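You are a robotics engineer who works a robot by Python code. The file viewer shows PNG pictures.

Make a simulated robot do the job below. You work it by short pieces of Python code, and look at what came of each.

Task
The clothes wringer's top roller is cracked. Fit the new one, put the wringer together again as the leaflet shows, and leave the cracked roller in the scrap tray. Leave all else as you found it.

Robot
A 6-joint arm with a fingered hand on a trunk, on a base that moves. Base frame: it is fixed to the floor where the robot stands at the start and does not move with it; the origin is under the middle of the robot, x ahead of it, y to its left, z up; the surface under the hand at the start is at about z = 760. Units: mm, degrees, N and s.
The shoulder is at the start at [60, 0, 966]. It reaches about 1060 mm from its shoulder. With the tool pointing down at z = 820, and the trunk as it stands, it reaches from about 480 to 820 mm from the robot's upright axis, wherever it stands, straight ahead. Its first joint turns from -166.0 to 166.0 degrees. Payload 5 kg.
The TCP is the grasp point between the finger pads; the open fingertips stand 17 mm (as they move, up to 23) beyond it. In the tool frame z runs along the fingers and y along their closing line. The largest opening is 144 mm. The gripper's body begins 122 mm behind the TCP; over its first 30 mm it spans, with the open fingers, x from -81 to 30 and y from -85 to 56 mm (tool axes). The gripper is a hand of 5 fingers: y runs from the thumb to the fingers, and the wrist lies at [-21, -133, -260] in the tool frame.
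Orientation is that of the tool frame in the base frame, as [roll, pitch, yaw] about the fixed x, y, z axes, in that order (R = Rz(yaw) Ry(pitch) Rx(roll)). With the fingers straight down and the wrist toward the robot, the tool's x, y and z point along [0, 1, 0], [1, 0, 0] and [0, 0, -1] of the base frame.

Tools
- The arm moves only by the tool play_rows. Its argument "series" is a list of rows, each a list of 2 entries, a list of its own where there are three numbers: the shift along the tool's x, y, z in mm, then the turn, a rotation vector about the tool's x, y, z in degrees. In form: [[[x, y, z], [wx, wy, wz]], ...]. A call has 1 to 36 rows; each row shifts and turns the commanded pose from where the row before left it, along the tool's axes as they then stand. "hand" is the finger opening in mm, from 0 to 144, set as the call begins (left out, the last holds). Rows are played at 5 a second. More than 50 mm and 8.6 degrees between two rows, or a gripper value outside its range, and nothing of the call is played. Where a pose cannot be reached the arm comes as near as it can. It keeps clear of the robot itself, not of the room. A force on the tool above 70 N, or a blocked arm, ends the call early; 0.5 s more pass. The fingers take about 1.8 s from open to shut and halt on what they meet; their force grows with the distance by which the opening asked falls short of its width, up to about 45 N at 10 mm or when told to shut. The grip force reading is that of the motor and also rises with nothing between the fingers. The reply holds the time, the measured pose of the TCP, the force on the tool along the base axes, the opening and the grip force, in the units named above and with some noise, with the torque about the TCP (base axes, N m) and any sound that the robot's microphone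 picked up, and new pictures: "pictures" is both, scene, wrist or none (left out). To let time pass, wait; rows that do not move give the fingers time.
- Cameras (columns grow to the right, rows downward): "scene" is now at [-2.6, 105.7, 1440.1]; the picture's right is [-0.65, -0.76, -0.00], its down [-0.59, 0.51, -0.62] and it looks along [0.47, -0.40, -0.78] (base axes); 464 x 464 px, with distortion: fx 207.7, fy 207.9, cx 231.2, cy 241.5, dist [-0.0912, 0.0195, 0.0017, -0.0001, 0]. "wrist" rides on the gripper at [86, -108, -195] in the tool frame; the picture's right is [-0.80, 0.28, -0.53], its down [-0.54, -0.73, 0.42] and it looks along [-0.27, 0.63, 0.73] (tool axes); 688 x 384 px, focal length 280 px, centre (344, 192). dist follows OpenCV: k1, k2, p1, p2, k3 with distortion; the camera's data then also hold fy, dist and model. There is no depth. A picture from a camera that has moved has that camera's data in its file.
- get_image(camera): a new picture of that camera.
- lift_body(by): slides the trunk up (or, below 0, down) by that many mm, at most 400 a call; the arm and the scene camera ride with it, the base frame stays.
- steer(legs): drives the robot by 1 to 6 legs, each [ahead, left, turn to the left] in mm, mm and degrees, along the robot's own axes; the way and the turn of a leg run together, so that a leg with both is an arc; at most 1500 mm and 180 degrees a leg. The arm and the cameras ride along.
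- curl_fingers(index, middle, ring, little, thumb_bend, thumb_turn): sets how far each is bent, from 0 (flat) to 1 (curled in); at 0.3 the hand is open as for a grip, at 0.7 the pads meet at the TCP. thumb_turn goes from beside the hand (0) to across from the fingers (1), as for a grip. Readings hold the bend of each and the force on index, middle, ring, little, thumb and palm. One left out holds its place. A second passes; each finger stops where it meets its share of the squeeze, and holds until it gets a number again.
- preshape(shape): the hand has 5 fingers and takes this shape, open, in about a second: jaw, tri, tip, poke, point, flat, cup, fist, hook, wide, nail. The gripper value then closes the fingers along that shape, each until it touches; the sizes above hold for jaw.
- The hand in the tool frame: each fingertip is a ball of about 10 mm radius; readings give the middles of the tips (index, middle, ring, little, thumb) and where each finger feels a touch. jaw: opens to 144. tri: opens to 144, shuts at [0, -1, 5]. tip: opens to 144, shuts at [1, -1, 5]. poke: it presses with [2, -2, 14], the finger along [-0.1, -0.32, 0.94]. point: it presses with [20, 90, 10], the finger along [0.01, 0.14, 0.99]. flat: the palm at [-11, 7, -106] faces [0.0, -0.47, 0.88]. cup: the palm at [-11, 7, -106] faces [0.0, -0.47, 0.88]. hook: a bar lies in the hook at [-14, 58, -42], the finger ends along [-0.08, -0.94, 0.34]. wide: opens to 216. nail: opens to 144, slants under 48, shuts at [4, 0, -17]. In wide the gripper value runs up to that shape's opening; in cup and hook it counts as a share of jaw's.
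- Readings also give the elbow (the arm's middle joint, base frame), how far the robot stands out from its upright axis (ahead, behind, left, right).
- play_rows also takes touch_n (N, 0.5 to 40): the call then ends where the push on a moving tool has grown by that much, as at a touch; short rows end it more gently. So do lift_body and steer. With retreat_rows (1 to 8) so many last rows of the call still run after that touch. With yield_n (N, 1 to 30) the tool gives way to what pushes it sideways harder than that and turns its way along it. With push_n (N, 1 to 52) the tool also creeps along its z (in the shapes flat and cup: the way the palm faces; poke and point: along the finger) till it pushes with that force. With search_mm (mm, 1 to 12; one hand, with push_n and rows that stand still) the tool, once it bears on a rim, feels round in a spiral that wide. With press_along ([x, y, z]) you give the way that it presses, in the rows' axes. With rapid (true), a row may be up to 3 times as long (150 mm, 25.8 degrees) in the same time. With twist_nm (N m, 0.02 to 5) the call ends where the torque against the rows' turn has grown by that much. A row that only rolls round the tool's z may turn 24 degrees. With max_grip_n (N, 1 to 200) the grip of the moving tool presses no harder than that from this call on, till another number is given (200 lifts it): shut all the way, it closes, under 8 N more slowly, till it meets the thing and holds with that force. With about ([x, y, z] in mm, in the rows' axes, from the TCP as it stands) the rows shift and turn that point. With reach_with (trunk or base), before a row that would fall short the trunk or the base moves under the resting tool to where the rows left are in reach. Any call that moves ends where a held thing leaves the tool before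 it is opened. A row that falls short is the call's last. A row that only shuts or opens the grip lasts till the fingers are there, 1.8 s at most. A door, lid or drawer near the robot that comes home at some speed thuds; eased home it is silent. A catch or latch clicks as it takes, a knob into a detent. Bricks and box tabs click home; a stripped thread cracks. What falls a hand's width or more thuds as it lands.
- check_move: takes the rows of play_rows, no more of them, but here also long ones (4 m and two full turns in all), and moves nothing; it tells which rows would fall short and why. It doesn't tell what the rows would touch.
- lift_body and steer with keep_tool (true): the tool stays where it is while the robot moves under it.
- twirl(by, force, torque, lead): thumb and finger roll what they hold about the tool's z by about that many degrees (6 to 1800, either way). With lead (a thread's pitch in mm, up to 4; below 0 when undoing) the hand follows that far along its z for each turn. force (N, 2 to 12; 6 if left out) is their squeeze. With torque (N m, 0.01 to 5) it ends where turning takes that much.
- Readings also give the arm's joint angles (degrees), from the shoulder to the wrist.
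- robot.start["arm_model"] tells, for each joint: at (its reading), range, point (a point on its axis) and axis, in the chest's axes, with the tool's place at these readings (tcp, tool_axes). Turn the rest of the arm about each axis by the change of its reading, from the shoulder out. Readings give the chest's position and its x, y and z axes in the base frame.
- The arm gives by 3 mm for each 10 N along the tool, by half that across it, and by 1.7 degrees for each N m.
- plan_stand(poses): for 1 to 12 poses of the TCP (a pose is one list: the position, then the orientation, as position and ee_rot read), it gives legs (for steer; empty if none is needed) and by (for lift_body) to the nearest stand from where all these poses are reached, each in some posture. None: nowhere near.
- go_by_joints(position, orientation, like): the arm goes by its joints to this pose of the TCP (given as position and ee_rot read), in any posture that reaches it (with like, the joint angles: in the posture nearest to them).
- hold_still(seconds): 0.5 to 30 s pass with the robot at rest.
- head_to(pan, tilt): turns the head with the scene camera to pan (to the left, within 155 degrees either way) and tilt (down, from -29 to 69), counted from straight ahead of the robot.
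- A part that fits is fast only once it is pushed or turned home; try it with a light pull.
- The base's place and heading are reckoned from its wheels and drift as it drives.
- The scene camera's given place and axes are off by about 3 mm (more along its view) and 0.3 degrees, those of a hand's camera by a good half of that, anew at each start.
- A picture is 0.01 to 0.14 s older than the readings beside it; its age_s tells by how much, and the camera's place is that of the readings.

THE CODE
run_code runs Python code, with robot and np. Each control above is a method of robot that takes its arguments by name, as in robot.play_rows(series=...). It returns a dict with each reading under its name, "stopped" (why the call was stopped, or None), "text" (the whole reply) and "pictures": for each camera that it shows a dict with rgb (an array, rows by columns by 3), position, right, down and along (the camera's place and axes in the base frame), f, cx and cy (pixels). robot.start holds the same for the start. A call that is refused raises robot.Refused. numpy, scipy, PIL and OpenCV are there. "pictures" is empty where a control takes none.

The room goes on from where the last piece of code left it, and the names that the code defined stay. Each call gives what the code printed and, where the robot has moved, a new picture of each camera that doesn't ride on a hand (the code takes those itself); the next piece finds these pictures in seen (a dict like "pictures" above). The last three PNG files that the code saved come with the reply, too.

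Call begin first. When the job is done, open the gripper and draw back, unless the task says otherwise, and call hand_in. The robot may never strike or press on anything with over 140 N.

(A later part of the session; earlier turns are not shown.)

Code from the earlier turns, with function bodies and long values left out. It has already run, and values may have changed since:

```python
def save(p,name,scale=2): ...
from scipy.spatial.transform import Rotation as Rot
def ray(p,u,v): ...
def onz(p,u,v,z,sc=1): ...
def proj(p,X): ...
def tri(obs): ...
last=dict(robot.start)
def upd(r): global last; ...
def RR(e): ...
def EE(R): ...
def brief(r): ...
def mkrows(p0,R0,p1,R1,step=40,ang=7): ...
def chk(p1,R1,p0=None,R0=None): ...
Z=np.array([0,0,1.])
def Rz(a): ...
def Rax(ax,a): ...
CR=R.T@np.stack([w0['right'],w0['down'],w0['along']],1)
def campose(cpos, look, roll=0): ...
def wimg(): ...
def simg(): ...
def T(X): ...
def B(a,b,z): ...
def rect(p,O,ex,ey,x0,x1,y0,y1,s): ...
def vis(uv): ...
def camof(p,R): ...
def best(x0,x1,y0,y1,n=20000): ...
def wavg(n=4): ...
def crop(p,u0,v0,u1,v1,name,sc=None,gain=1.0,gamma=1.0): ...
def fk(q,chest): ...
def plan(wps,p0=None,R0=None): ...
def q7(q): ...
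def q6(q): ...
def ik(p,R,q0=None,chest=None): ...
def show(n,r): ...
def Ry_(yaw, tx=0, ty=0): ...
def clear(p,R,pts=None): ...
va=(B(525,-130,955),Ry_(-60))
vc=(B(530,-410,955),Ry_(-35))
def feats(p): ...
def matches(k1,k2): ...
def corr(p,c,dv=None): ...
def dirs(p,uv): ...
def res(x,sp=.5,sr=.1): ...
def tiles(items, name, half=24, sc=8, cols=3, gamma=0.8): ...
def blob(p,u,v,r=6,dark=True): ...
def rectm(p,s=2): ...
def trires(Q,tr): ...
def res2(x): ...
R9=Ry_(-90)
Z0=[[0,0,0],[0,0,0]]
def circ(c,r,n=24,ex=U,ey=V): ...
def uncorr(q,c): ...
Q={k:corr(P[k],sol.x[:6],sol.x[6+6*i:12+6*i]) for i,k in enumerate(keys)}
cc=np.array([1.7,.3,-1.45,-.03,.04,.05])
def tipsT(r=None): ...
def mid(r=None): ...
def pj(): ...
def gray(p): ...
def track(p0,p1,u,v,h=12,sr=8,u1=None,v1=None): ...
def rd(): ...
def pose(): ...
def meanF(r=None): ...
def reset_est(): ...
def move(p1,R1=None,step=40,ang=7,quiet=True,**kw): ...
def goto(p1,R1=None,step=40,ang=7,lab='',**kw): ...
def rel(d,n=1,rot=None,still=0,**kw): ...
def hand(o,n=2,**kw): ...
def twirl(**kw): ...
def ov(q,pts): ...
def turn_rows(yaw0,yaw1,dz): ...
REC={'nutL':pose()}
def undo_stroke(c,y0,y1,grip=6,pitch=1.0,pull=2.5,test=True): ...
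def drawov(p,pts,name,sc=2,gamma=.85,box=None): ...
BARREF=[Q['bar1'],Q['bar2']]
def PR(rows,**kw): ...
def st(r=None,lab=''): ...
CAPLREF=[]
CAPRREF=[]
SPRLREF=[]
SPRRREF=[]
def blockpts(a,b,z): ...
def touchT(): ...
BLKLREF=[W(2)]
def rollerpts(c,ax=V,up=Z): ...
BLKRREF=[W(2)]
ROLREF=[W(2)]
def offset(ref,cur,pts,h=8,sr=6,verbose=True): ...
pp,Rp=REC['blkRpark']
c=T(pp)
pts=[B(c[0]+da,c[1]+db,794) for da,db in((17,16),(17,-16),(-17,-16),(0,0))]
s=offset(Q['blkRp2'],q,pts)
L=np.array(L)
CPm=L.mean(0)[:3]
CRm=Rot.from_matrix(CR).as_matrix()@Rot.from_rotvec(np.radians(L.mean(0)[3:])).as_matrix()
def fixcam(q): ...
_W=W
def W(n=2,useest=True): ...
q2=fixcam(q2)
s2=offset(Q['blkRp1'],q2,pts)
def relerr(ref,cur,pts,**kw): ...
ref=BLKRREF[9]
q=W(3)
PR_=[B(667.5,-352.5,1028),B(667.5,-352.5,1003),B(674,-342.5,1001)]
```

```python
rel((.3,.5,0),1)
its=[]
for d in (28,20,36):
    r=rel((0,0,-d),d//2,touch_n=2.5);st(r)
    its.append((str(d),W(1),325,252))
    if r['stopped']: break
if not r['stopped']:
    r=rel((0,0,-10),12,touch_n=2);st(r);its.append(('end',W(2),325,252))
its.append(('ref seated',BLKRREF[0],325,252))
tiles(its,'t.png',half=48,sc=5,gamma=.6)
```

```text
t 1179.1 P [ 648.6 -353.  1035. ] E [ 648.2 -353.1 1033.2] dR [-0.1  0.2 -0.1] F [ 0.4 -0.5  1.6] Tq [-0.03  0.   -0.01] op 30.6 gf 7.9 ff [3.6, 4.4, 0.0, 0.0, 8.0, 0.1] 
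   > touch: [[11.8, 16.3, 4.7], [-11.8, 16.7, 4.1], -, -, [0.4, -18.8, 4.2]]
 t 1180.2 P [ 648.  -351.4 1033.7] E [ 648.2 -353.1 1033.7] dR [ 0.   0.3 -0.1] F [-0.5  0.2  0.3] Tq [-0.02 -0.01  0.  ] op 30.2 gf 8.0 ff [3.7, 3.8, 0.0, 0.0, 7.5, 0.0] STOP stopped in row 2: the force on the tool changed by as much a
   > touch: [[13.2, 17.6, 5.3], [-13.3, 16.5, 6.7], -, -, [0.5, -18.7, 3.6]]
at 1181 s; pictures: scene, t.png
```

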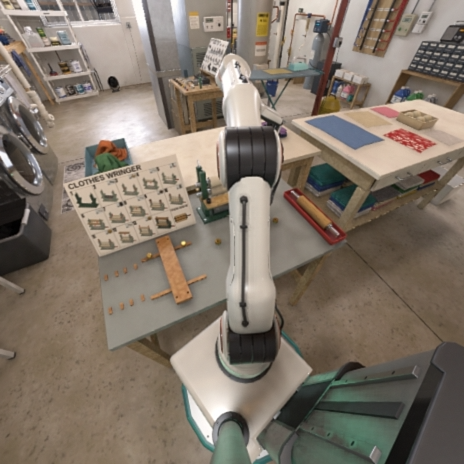

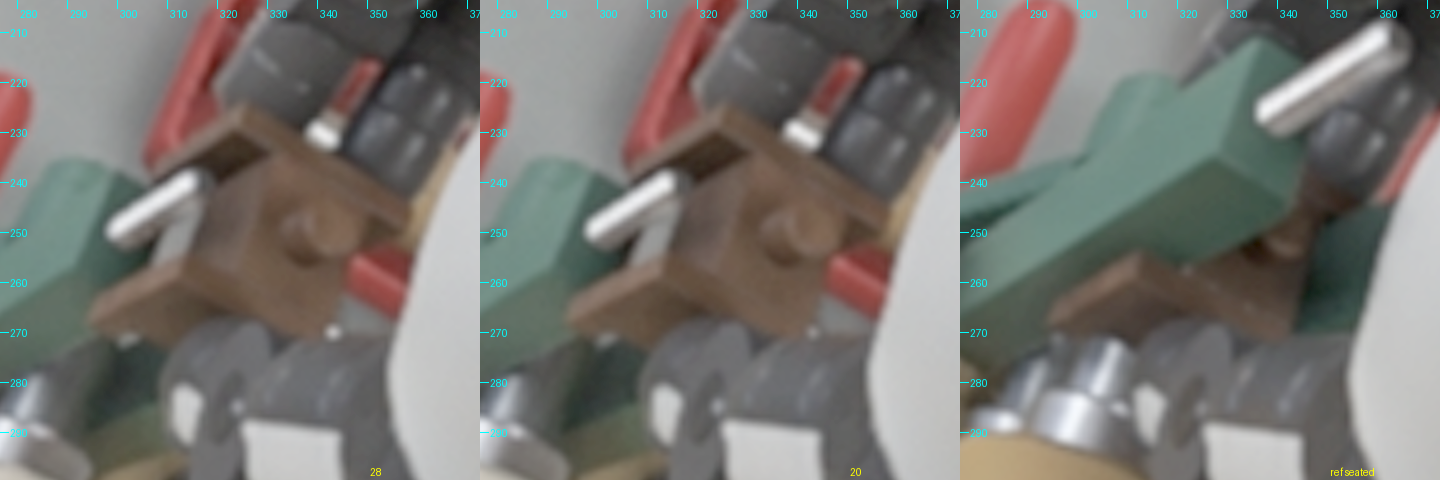

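```python
qh=its[1][1]
ref=BLKRREF[8];z=T(ref['tp'])[2]
rel((0,0,z-T(pose()[0])[2]),3,still=2);st()
q=W(4)
e=relerr(ref,q,[B(667.5,-352.5,1028),B(667.5,-352.5,1003),B(674,-342.5,1001),B(674,-362,1001)],h=5)
for rr in (ref,BLKRREF[7],BLKRREF[6]): print('block in hand',[track(rr,q,u,v,5,5) for u,v in((299,268),(313,256),(325,229),(341,249),(355,248))])
tiles([('now',q,315,252),('ref 1041',ref,315,252),('hit',qh,315,252),('ref 1031',BLKRREF[7],315,252)],'t.png',half=36,sc=9,gamma=.6,cols=2)
```

```text
t 1181.7 P [ 648.1 -352.6 1042. ] E [ 648.2 -352.9 1041.2] dR [ 0.   0.3 -0.1] F [ 0.2 -0.1 -0.2] Tq [ 0.   -0.01  0.01] op 29.9 gf 7.8 ff [3.6, 3.7, 0.0, 0.1, 7.5, 0.0] 
   > touch: [[12.5, 17.3, 4.6], [-12.8, 16.9, 5.8], -, -, [-0.3, -17.5, 3.9]]
offsets [[0.3, -0.5], [0.3, -0.4], [0.6, -0.5], [0.7, -0.2]]
hand minus ref [-0.14  0.96  0.27]
block in hand [array([ 0.3 , -0.86]), array([ 0.21, -0.51]), array([ 0.59, -0.64]), array([ 0.53, -0.03]), array([ 0.19, -0.26])]
block in hand [array([-1.47, -1.21]), array([-3.01, -0.28]), array([ 0.64, -0.65]), array([ 0.35, -0.  ]), array([ 0.15, -0.12])]
block in hand [None, None, None, array([0.57, 0.08]), array([ 0.08, -0.34])]
at 1183 s; pictures: scene, t.png
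```

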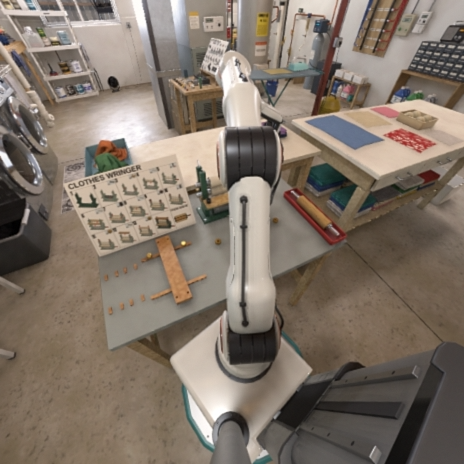

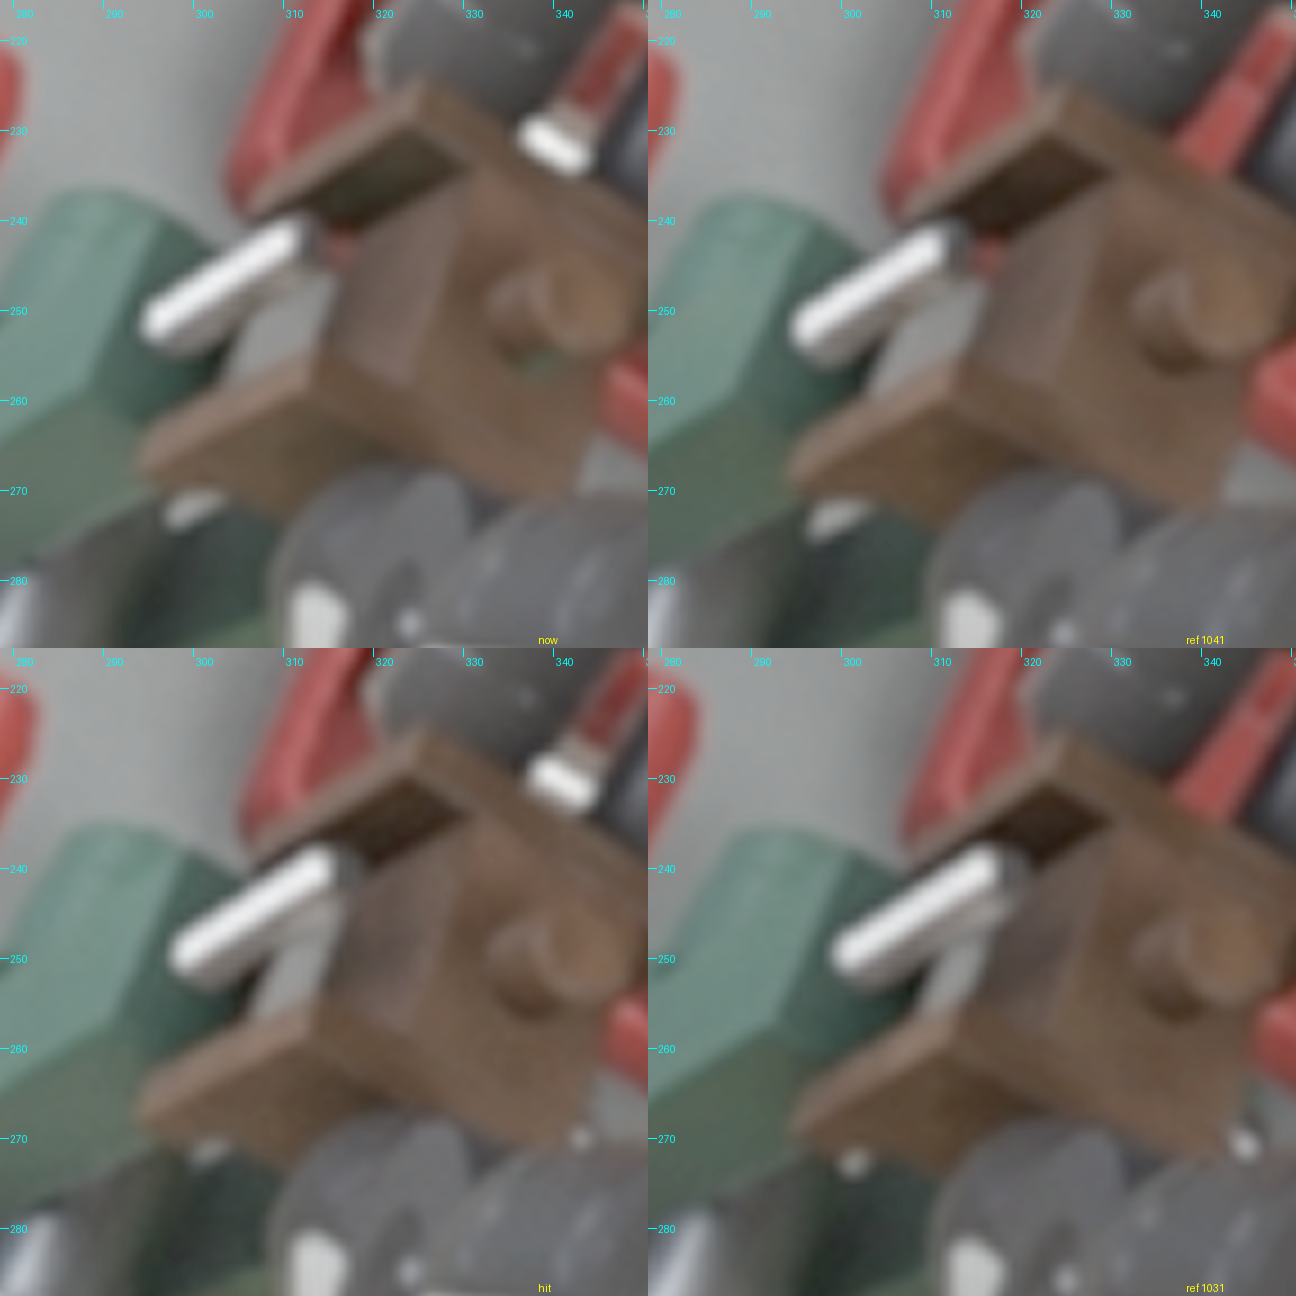

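```python
rel((0,-1.4,0),1,still=1)
its=[]
for d in (12,16,36):
    r=rel((0,0,-d),d if d==12 else d//2,touch_n=2.5);st(r)
    its.append((str(d),W(1),325,252))
    if r['stopped'] or meanF()[2]>1.5: break
if not r['stopped'] and len(its)==3:
    r=rel((0,0,-10),12,touch_n=2);st(r);its.append(('end',W(2),325,252))
its.append(('ref seated',BLKRREF[0],325,252))
tiles(its,'t.png',half=48,sc=5,gamma=.6)
```

```text
t 1186.5 P [ 648.1 -353.8 1029.7] E [ 647.9 -354.2 1029.4] dR [ 0.   0.3 -0.1] F [ 0.5 -0.5  0. ] Tq [ 0.01 -0.01  0.  ] op 30.0 gf 8.1 ff [3.7, 3.9, 0.0, 0.1, 7.7, 0.0] 
   > touch: [[12.6, 17.0, 5.2], [-12.7, 17.0, 6.0], -, -, [-0.3, -18.3, 4.5]]
 t 1188.7 P [ 647.5 -353.4 1013.6] E [ 647.9 -354.1 1013.4] dR [ 0.   0.3 -0.1] F [0.3 0.7 0.9] Tq [ 0.05  0.04 -0.01] op 30.4 gf 7.9 ff [3.6, 4.1, 0.0, 0.0, 8.4, 0.0] 
   > touch: [[13.1, 16.3, 4.9], [-13.4, 18.4, 6.4], -, -, [0.2, -16.9, 4.3]]
 t 1193.1 P [ 646.8 -353.5  979.4] E [ 647.7 -354.   977.8] dR [ 0.   0.3 -0.1] F [ 0.1  0.2 -0.6] Tq [0.01 0.01 0.06] op 31.2 gf 8.3 ff [3.5, 4.2, 0.0, 0.0, 7.8, 0.0] 
   > touch: [[12.0, 17.6, 5.3], [-13.0, 17.8, 5.4], -, -, [-0.7, -18.3, 3.4]]
 t 1196.4 P [ 648.7 -354.1  970.4] E [ 647.7 -354.   970.4] dR [ 0.   0.3 -0.1] F [-1.1  0.2  0.7] Tq [-0.02  0.01  0.  ] op 30.1 gf 8.0 ff [3.5, 4.0, 0.0, 0.0, 9.7, 0.1] STOP stopped in row 12: the force on the tool changed by as much 
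   > touch: [[12.1, 17.1, 4.7], [-11.5, 17.1, 5.8], -, -, [1.3, -18.6, 5.7]]
at 1197 s; pictures: scene, t.png
```

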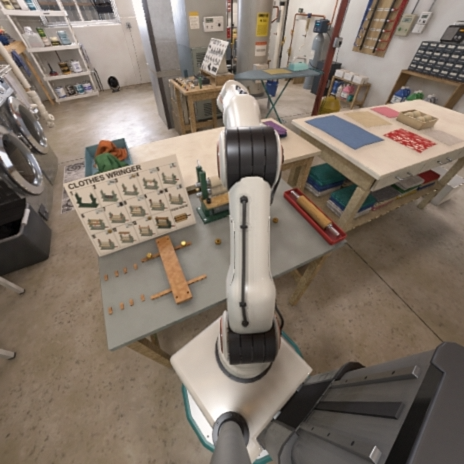

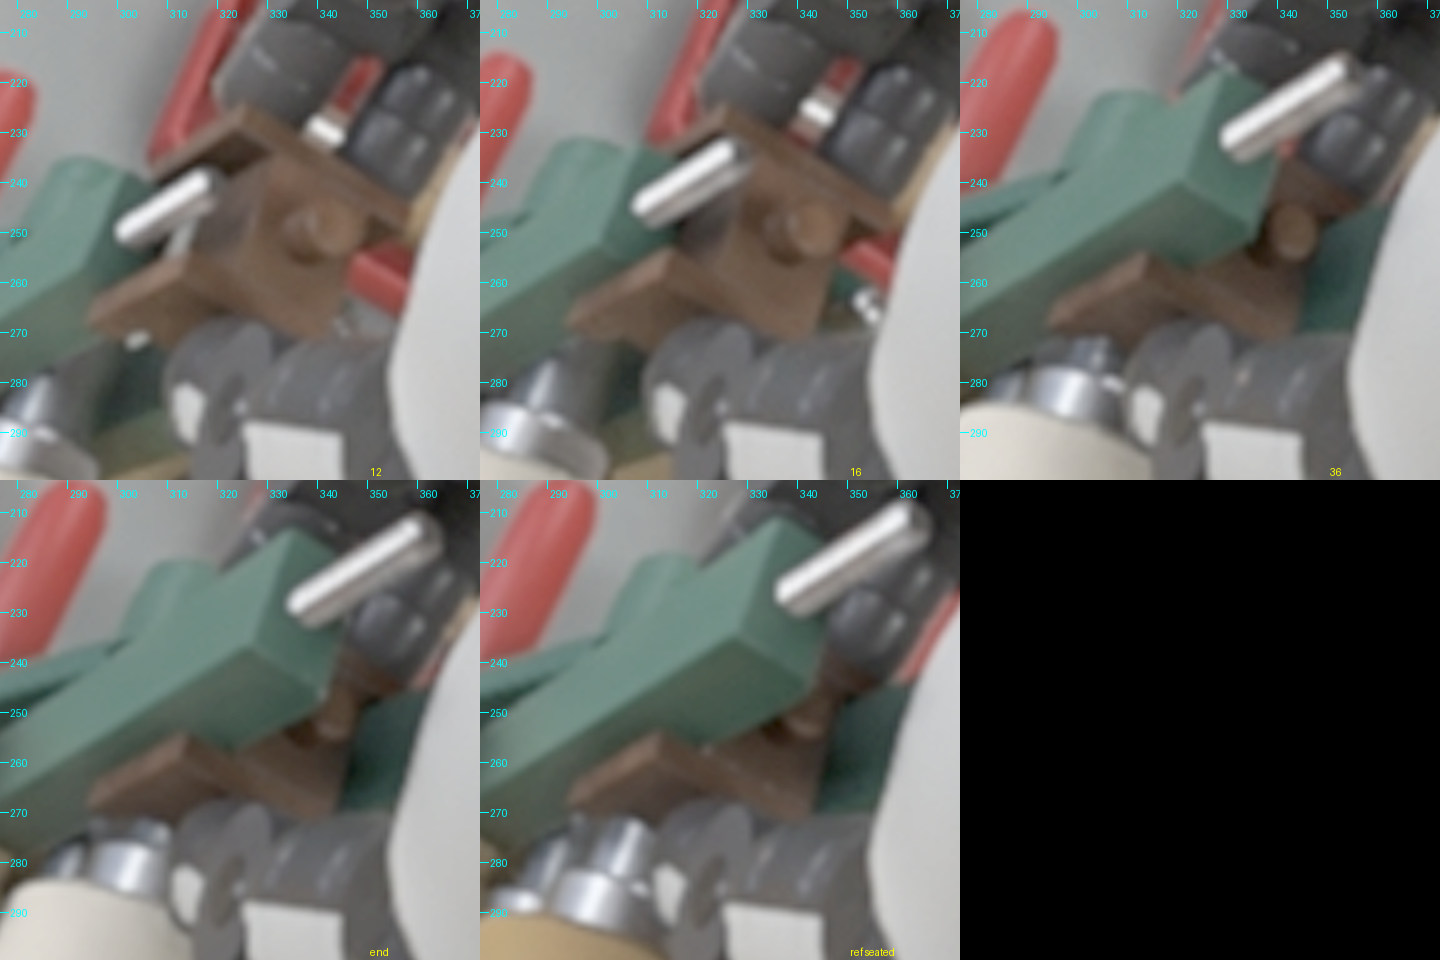

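```python
rel((0,0,.8),1)
hand(42,1);st()
goto(Q['blkR_a']['tp'],R9,step=5)
q=W(4);Q['blkR_new']=q
ref=Q['blkR_a']
print('post',[track(ref,q,u,v,6,5) for u,v in((313,246),(322,237),(345,250))])
print('block',[track(ref,q,u,v,5,5) for u,v in((299,266),(286,274),(325,262),(312,273))])
tiles([('now',q,315,255),('before',ref,315,255)],'t.png',half=42,sc=8,gamma=.6)
```

```text
t 1199.0 P [ 648.3 -354.1  970.4] E [ 648.  -354.   971.1] dR [ 0.   0.2 -0.1] F [-0.5 -0.5  0.2] Tq [ 0.02  0.01 -0.01] op 43.5 gf 0.0 ff [0.0, 0.0, 0.1, 0.1, 0.5, 0.0] 
   > touch: [-, -, -, -, [1.2, -37.5, 16.8]]
 t 1200.3 P [ 647.1 -354.9  989.4] E [ 647.6 -354.4  989.9] dR [-0.3 -0.3  0.3] F [-0.1  0.2 -0.8] Tq [ 0.01 -0.02 -0.01] op 41.9 gf 0.1 ff [0.0, 0.1, 0.1, 0.1, 0.0, 0.0] 
post [array([-0.63, -0.81]), array([-0.44, -1.29]), array([-0.38, -0.82])]
block [array([-0.17, -1.14]), array([ 0.14, -0.7 ]), array([ 0.3 , -1.04]), array([ 0.98, -0.84])]
at 1202 s; pictures: scene, t.png
```

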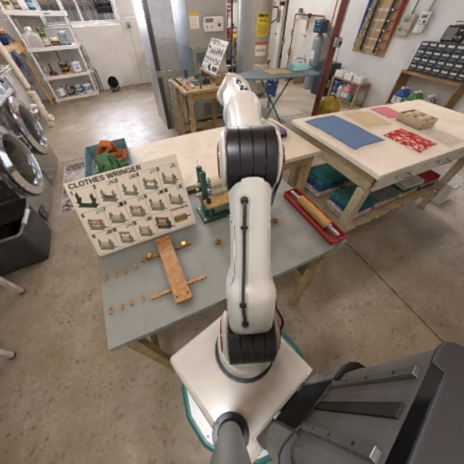

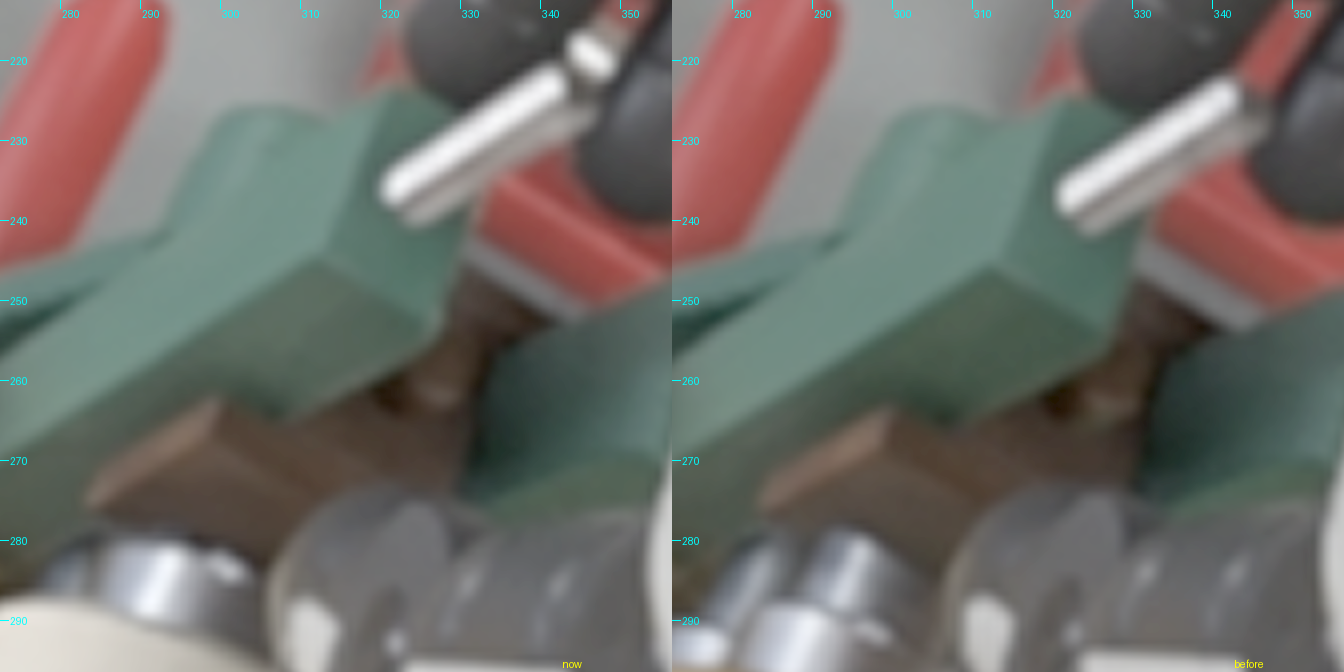

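```python
rel((0,0,30),4);rel((0,0,65),3);hand(46,1)
move(B(480,-250,1085),R9);move(B(390,-170,950),R9)
pp,Rp=REC['blkLpark']
goto(pp+Z*30,R9)
q=W(2);c=T(pp)
pts=[B(c[0]+da,c[1]+db,794) for da,db in((17,16),(17,-16),(-17,-16),(0,0))]
s=offset(Q['blkLp2'],q,pts)
goto(pp+s,R9,step=6,touch_n=3)
q2=W(2);e=relerr(Q['blkLp1'],q2,pts)
if np.linalg.norm(e[:2])>.4: rel((-e[0],-e[1],0),1)
hand(0,1,max_grip_n=8);hand(0,4);st()
rel((0,0,25),4);st()
assert last['finger forces'][4]>3
move(B(420,-170,1000),R9);move(B(480,-130,1095),R9);move(B(646,-93.2,1095),R9)
ref=BLKLREF[8];print(T(ref['tp']));goto(ref['tp'],R9,step=8,touch_n=3)
q=W(4)
PL_=[B(666.3,-93.2,1028),B(666.3,-93.2,1003),B(672.5,-83,1001),B(672.5,-103,1001)]
e=relerr(ref,q,PL_,h=5)
print('block in hand',[track(ref,q,u,v,5,5) for u,v in((296,268),(310,256),(323,229),(339,249),(353,248))])
tiles([('now',q,315,252),('ref',ref,315,252)],'t.png',half=36,sc=9,gamma=.6)
```

```text
t 1209.9 P [ 390.  -170.2  827.7] E [ 390.2 -170.3  827.4] dR [ 0.1  0.1 -0. ] F [ 0.3 -0.1  0.6] Tq [0.02 0.01 0.01] op 45.1 gf 0.1 ff [0.0, 0.1, 0.0, 0.0, 0.1, 0.0] 
offsets [[1.4, -0.2], [1.2, 0.3], [1.4, 0.1], [1.5, 0.8]]
 t 1212.4 P [ 389.9 -170.   798.1] E [ 391.3 -170.2  797.4] dR [ 0.2  0.1 -0. ] F [-1.1  0.2 -0.1] Tq [ 0.03  0.01 -0.03] op 45.1 gf 0.0 ff [0.0, 0.0, 0.0, 0.0, 0.1, 0.1] 
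offsets [[1.4, -0.3], [1.2, -0.0], [1.2, -0.0], [1.3, -0.2]]
hand minus ref [-0.18  0.34  0.14]
 t 1215.2 P [ 390.1 -170.   797.9] E [ 391.3 -170.2  797.4] dR [ 0.2  0.1 -0. ] F [ 0.3 -0.   0.3] Tq [-0.02  0.    0.01] op 29.3 gf 7.7 ff [4.0, 3.7, 0.0, 0.1, 7.5, 0.0] 
   > touch: [[12.0, 17.1, 6.7], [-11.3, 14.8, 6.2], -, -, [0.0, -19.3, 3.8]]
 t 1216.5 P [ 390.6 -170.4  822.2] E [ 391.2 -170.2  822.4] dR [ 0.2  0.1 -0. ] F [ 0.3 -0.8  0.3] Tq [0.   0.02 0.03] op 29.3 gf 8.3 ff [3.9, 3.7, 0.0, 0.0, 7.5, 0.0] 
   > touch: [[12.2, 17.0, 5.0], [-11.7, 14.7, 6.1], -, -, [-0.3, -18.8, 3.8]]
[ 646.14  -93.11 1043.61]
 t 1224.5 P [ 645.9  -94.1 1043.3] E [ 646.1  -93.4 1043.5] dR [ 0.1 -0.1  0. ] F [0.1 0.8 0. ] Tq [0. 0. 0.] op 31.8 gf 7.8 ff [4.1, 3.3, 0.0, 0.0, 7.4, 0.0] 
   > touch: [[13.0, 16.2, 4.5], [-12.0, 14.9, 6.1], -, -, [0.7, -18.9, 4.4]]
offsets [[0.5, 0.2], [0.4, -0.1], [0.2, -0.2], [0.8, 0.3]]
hand minus ref [-0.55 -0.32 -0.08]
block in hand [array([-0.93,  0.04]), array([-1.04,  0.73]), array([-1.08,  0.67]), array([0.85, 1.03]), array([-0.52,  1.11])]
at 1226 s; pictures: scene, t.png
```

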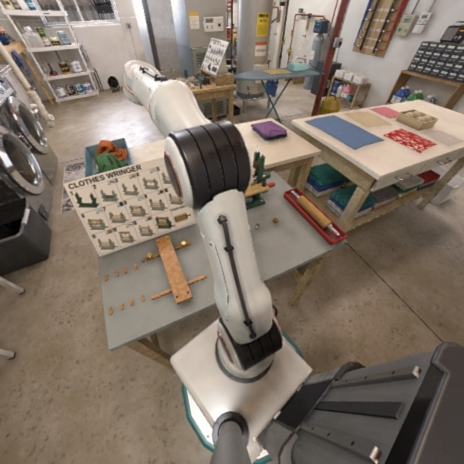

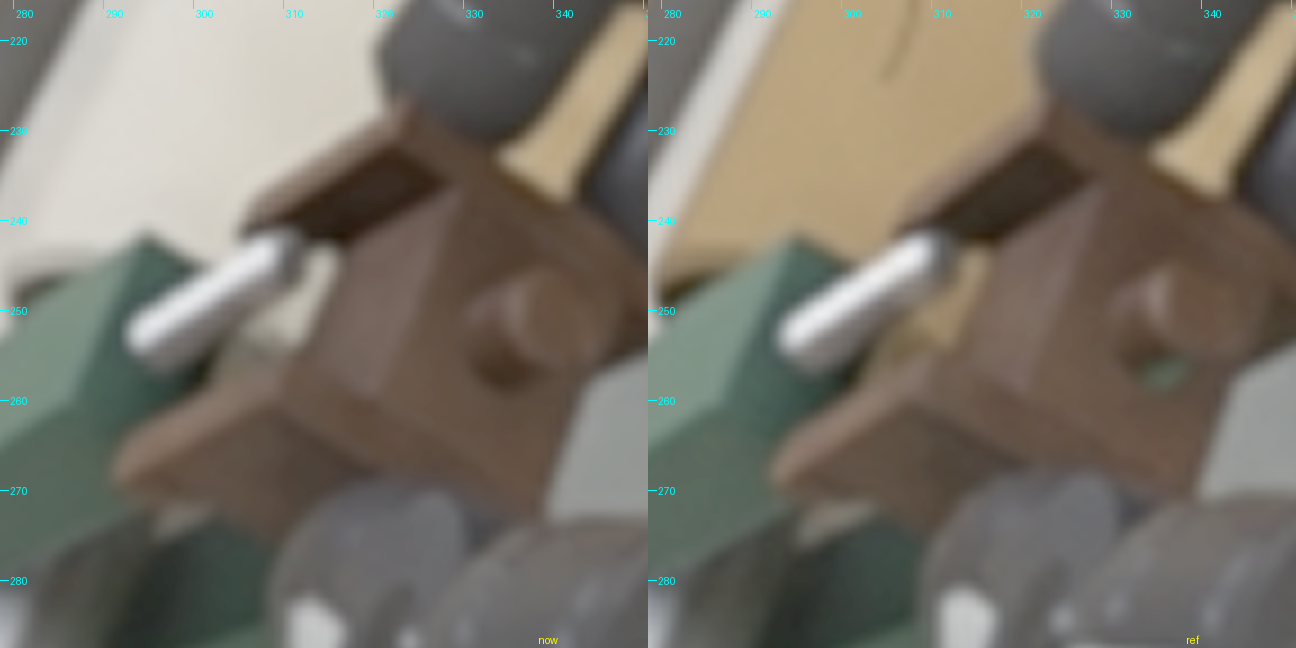

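```python
rel((-.2,-.3,0),1)
its=[]
for d in (12,18,36):
    r=rel((0,0,-d),d if d==12 else d//2,touch_n=2.5);st(r)
    its.append((str(d),W(1),325,252))
    if r['stopped'] or meanF()[2]>1.5: break
if not r['stopped'] and len(its)==3:
    r=rel((0,0,-11),13,touch_n=2);st(r);its.append(('end',W(2),325,252))
its.append(('ref seated',BLKLREF[0],325,252))
tiles(its,'t.png',half=48,sc=5,gamma=.6)
```

```text
t 1228.2 P [ 645.9  -92.9 1037.3] E [ 645.9  -93.8 1037.3] dR [ 0.1 -0.1  0. ] F [1.2 0.1 0.8] Tq [-0.    0.04 -0.02] op 32.3 gf 8.3 ff [3.6, 3.6, 0.0, 0.1, 7.4, 0.1] STOP stopped in row 8: the force on the tool changed by as much a
   > touch: [[13.4, 16.2, 4.5], [-11.8, 15.7, 6.4], -, -, [-0.1, -18.6, 4.2]]
at 1228 s; pictures: scene, t.png
```

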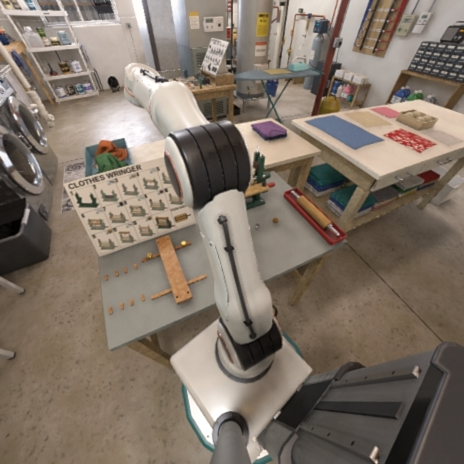

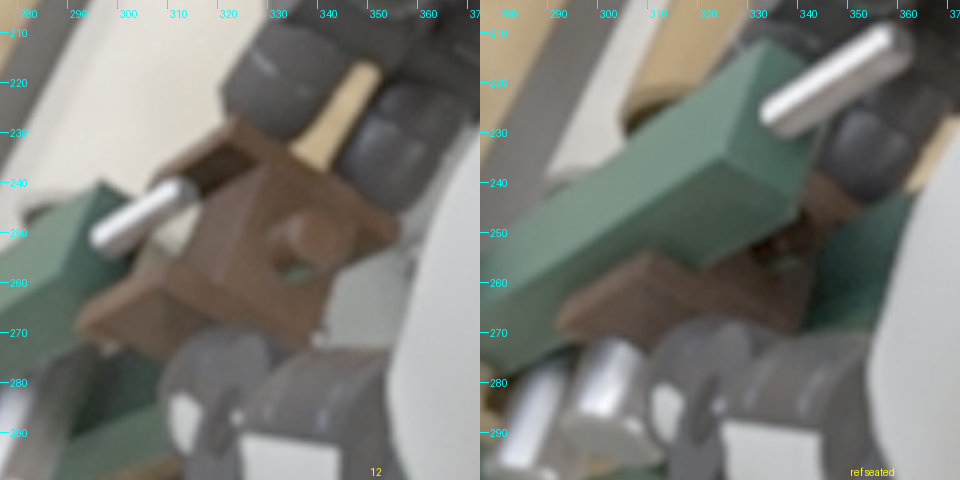

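```python
def FT(n=10):
    F=[];Tq=[]
    for i in range(n):
        r=PR([Z0]);F.append(meanF());Tq.append(r['wrist_torque'])
    return T(np.mean(F,0)),T(np.mean(Tq,0))*1000
rel((0,0,-1),1)
print('pressed',FT(14));qh=W(4)
rel((0,0,5),2);print('free',FT(14));q=W(4)
tiles([('hit',qh,318,252),('free',q,318,252),('ref 1033',BLKLREF[7],318,252),('ref 1021',BLKLREF[6],318,252)],'t.png',half=40,sc=8,gamma=.55,cols=2)
```

```text
pressed (array([ 0.49, -0.43,  1.69]), array([-35.21,  12.75,  -9.29]))
free (array([ 0.03, -0.12, -0.11]), array([ 3.73, -5.65, -6.43]))
at 1241 s; pictures: scene, t.png
```

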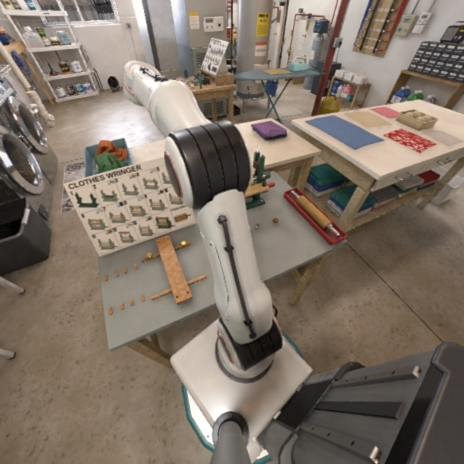

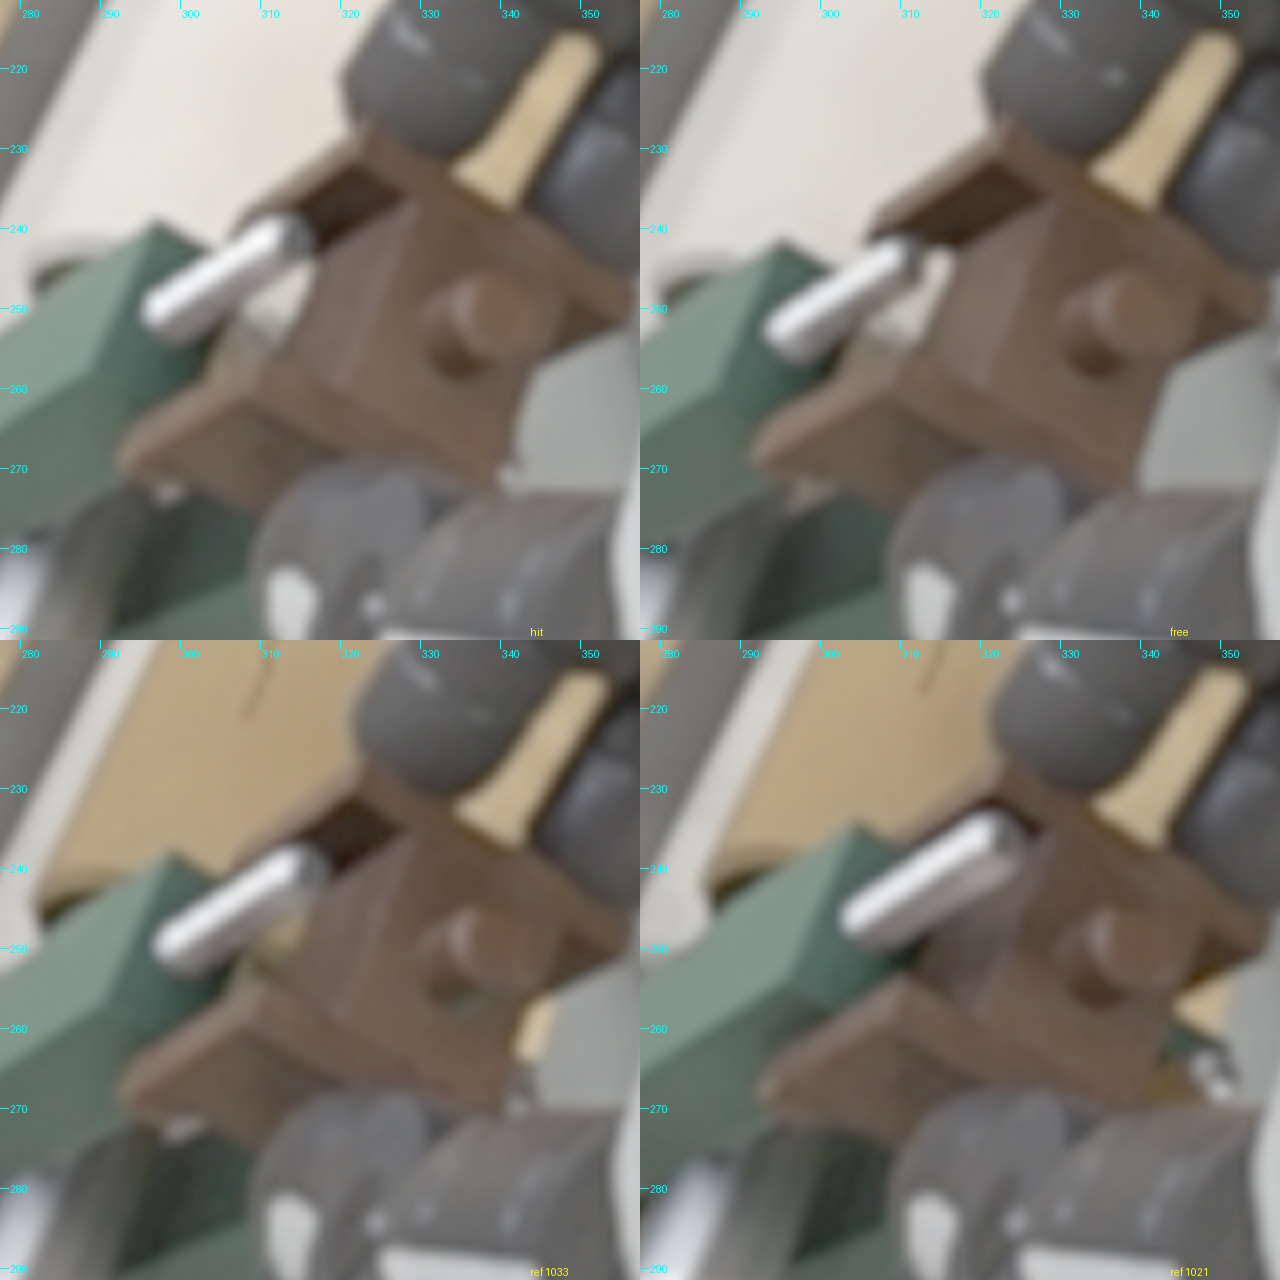

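```python
rel((0,-.8,0),1,rot=(0,0,1.3),still=1)
its=[]
for d in (11,18,36):
    r=rel((0,0,-d),d if d==11 else d//2,touch_n=2.5);st(r)
    its.append((str(d),W(1),325,252))
    if r['stopped'] or meanF()[2]>1.5: break
if not r['stopped'] and len(its)==3:
    r=rel((0,0,-10),12,touch_n=2);st(r);its.append(('end',W(2),325,252))
its.append(('ref seated',BLKLREF[0],325,252))
tiles(its,'t.png',half=48,sc=5,gamma=.6)
```

```text
t 1244.0 P [ 645.2  -93.  1029.9] E [ 646.   -94.2 1030.5] dR [ 0.  -0.1  1.2] F [-0.4 -0.3 -0.9] Tq [ 0.01 -0.01  0.02] op 31.2 gf 8.2 ff [3.4, 3.9, 0.0, 0.0, 7.5, 0.0] 
   > touch: [[13.0, 16.4, 5.5], [-12.0, 15.9, 5.8], -, -, [0.2, -18.7, 3.8]]
 t 1246.4 P [ 644.8  -93.8 1012.7] E [ 645.8  -94.2 1012.5] dR [ 0.  -0.1  1.2] F [-0.1  0.7 -0.7] Tq [0.   0.   0.02] op 31.2 gf 7.8 ff [3.5, 3.8, 0.0, 0.1, 7.4, 0.0] 
   > touch: [[13.7, 16.4, 5.3], [-12.0, 16.5, 6.0], -, -, [-0.4, -18.5, 4.5]]
 t 1250.7 P [645.1 -94.3 976.2] E [645.7 -94.2 976.5] dR [ 0.  -0.1  1.2] F [ 0.1 -0.3 -0.1] Tq [ 0.02  0.01 -0.01] op 31.2 gf 7.9 ff [3.5, 3.9, 0.0, 0.0, 7.4, 0.1] 
   > touch: [[13.5, 17.0, 4.8], [-12.4, 16.1, 5.9], -, -, [-0.7, -18.6, 4.0]]
 t 1254.0 P [645.1 -93.8 968.8] E [645.7 -94.2 968.8] dR [ 0.  -0.1  1.2] F [0.2 0.6 0.4] Tq [ 0.02 -0.   -0.01] op 31.3 gf 7.8 ff [3.5, 3.7, 0.0, 0.0, 7.7, 0.0] STOP stopped in row 12: the force on the tool changed by as much 
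   > touch: [[12.6, 17.2, 4.7], [-12.1, 15.7, 5.9], -, -, [1.7, -19.1, 4.6]]
at 1255 s; pictures: scene, t.png
```

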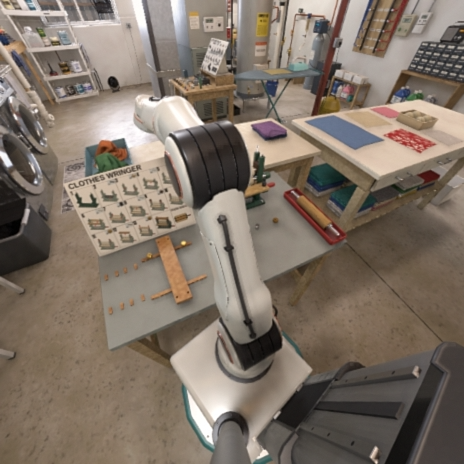

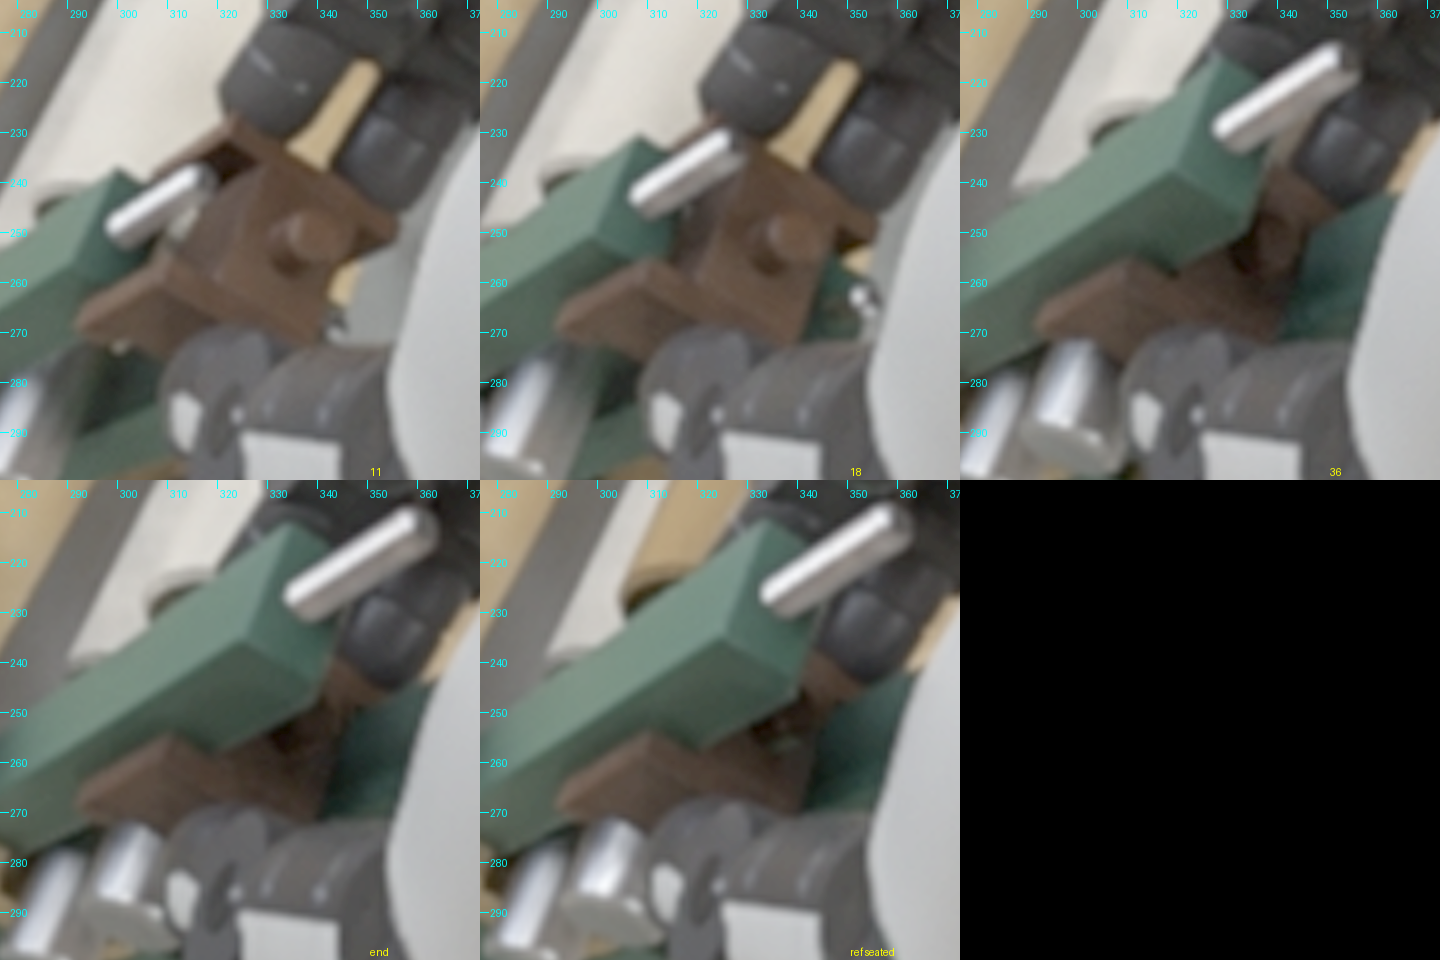

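```python
rel((0,0,.7),1);hand(42,1);st()
rel((0,0,25),4);move(B(646,-93.5,1080),R9,step=15)
upd(robot.preshape(shape='tip'));hand(32,1)
move(B(525,-100,1078),Ry_(-70));goto(*va);Q['a7']=W(3)
move(B(510,-260,960),Ry_(-50));goto(*vc);Q['c4']=W(3)
tiles([('now',Q['a7'],215,140),('before',Q['a6'],215,140),('now',Q['c4'],245,125),('before',Q['c3'],245,125)],'t.png',half=55,sc=5,cols=2,gamma=.65)
```

```text
t 1257.3 P [645.3 -94.1 969.2] E [645.5 -94.1 969.4] dR [ 0.  -0.1  1.3] F [-0.1 -0.   0.5] Tq [-0.03 -0.01  0.02] op 41.5 gf 0.1 ff [1.0, 0.1, 0.0, 0.0, 0.0, 0.0] 
   > touch: [[7.9, 34.1, 16.7], -, -, -, -]
 t 1267.8 P [ 523.9 -131.   955.2] E [ 524.7 -130.2  955. ] dR [ 0.   0.2 30.1] F [-0.3 -1.3 -0.3] Tq [0.02 0.01 0.05] op 33.5 gf 0.1 ff [0.0, 0.0, 0.0, 0.0, 0.1, 0.1] 
 t 1272.7 P [ 529.6 -410.8  955.2] E [ 529.9 -410.3  955.1] dR [-0.1 -0.  54.7] F [-0.5 -0.3 -0.2] Tq [ 0.05 -0.05 -0.02] op 33.5 gf 0.0 ff [0.1, 0.0, 0.0, 0.1, 0.0, 0.0]
at 1274 s; pictures: scene, t.png
```

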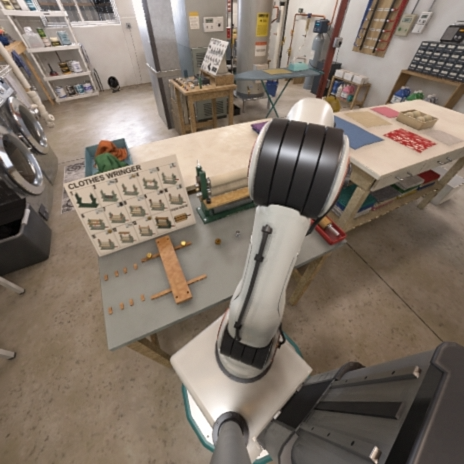

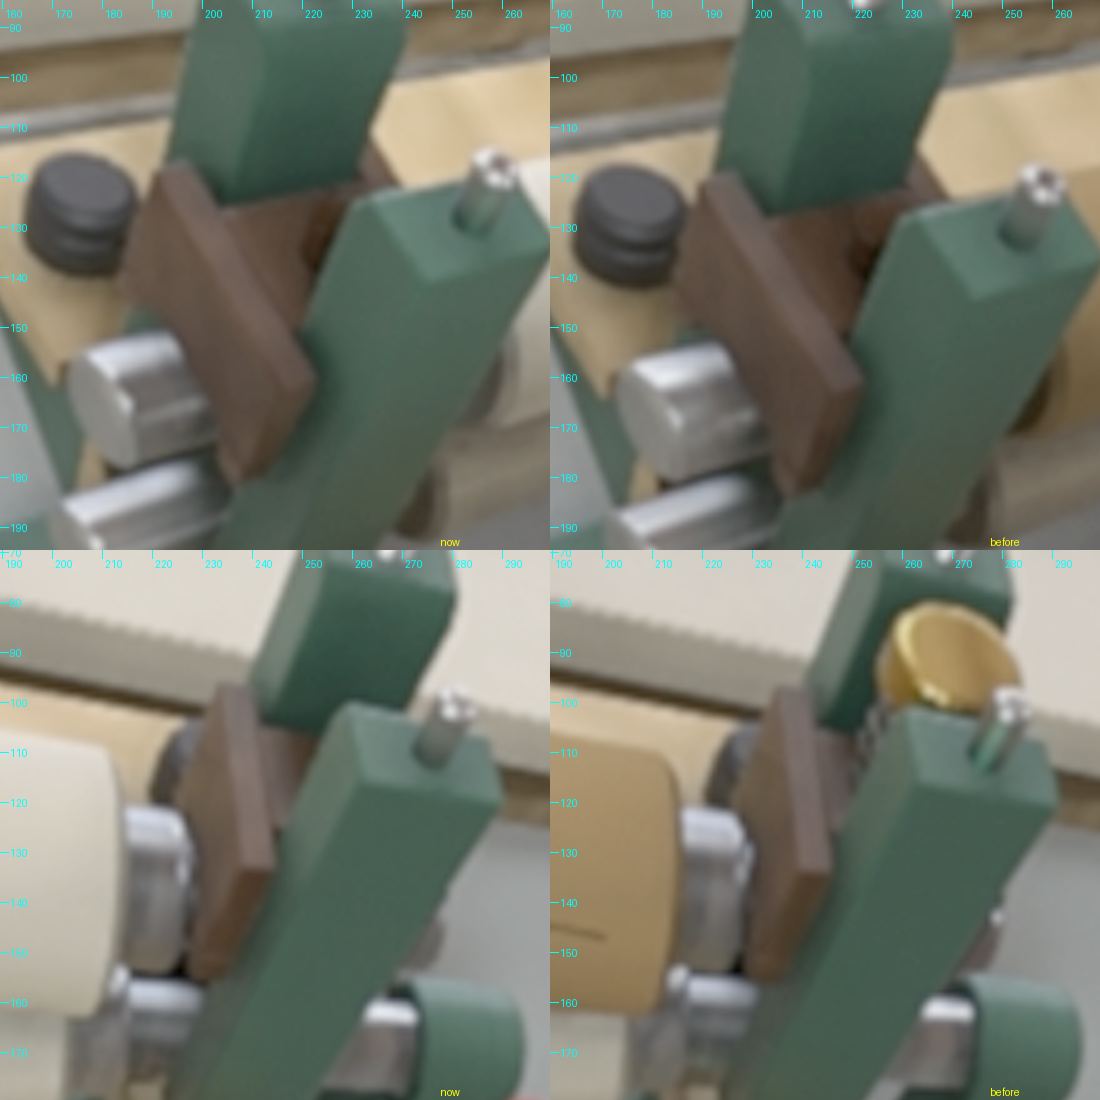

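```python
hand(32,1)
move(B(470,-300,930),R9)
pp,Rp=REC['sprRpark']
goto(pp+Z*30,R9)
q=W(3);c=T(pp)
pts=[B(c[0],c[1],782),B(c[0]+4,c[1]-3,772)]
s=offset(Q['sprRp2'],q,pts)
goto(pp+s,R9,step=6,touch_n=3)
q2=W(3);e=relerr(Q['sprRp1'],q2,pts)
tiles([('now',q2,330,252),('released',Q['sprRp1'],330,252),('held then',Q['sprRp0'],330,252)],'t.png',half=26,sc=9,gamma=.6)
```

```text
t 1278.2 P [ 469.8 -264.8  810.8] E [ 470.2 -265.1  811.4] dR [ 0.2 -0.1 -0.1] F [0.2 0.1 0.5] Tq [ 0.01 -0.02 -0.03] op 33.5 gf 0.0 ff [0.1, 0.2, 0.0, 0.0, 0.0, 0.1] 
offsets [[-0.3, -0.7], [-0.5, -0.9]]
 t 1281.9 P [ 468.  -265.9  781.1] E [ 469.6 -266.   781.5] dR [-0.3  0.1 -0.1] F [-0.3 -0.5 -0.1] Tq [-0.02 -0.01 -0.02] op 33.5 gf 0.2 ff [0.0, 0.1, 0.0, 0.0, 0.1, 0.0] 
offsets [[-0.1, 0.5], [0.1, 0.5]]
hand minus ref [-0.69 -1.26 -0.08]
at 1283 s; pictures: scene, t.png
```

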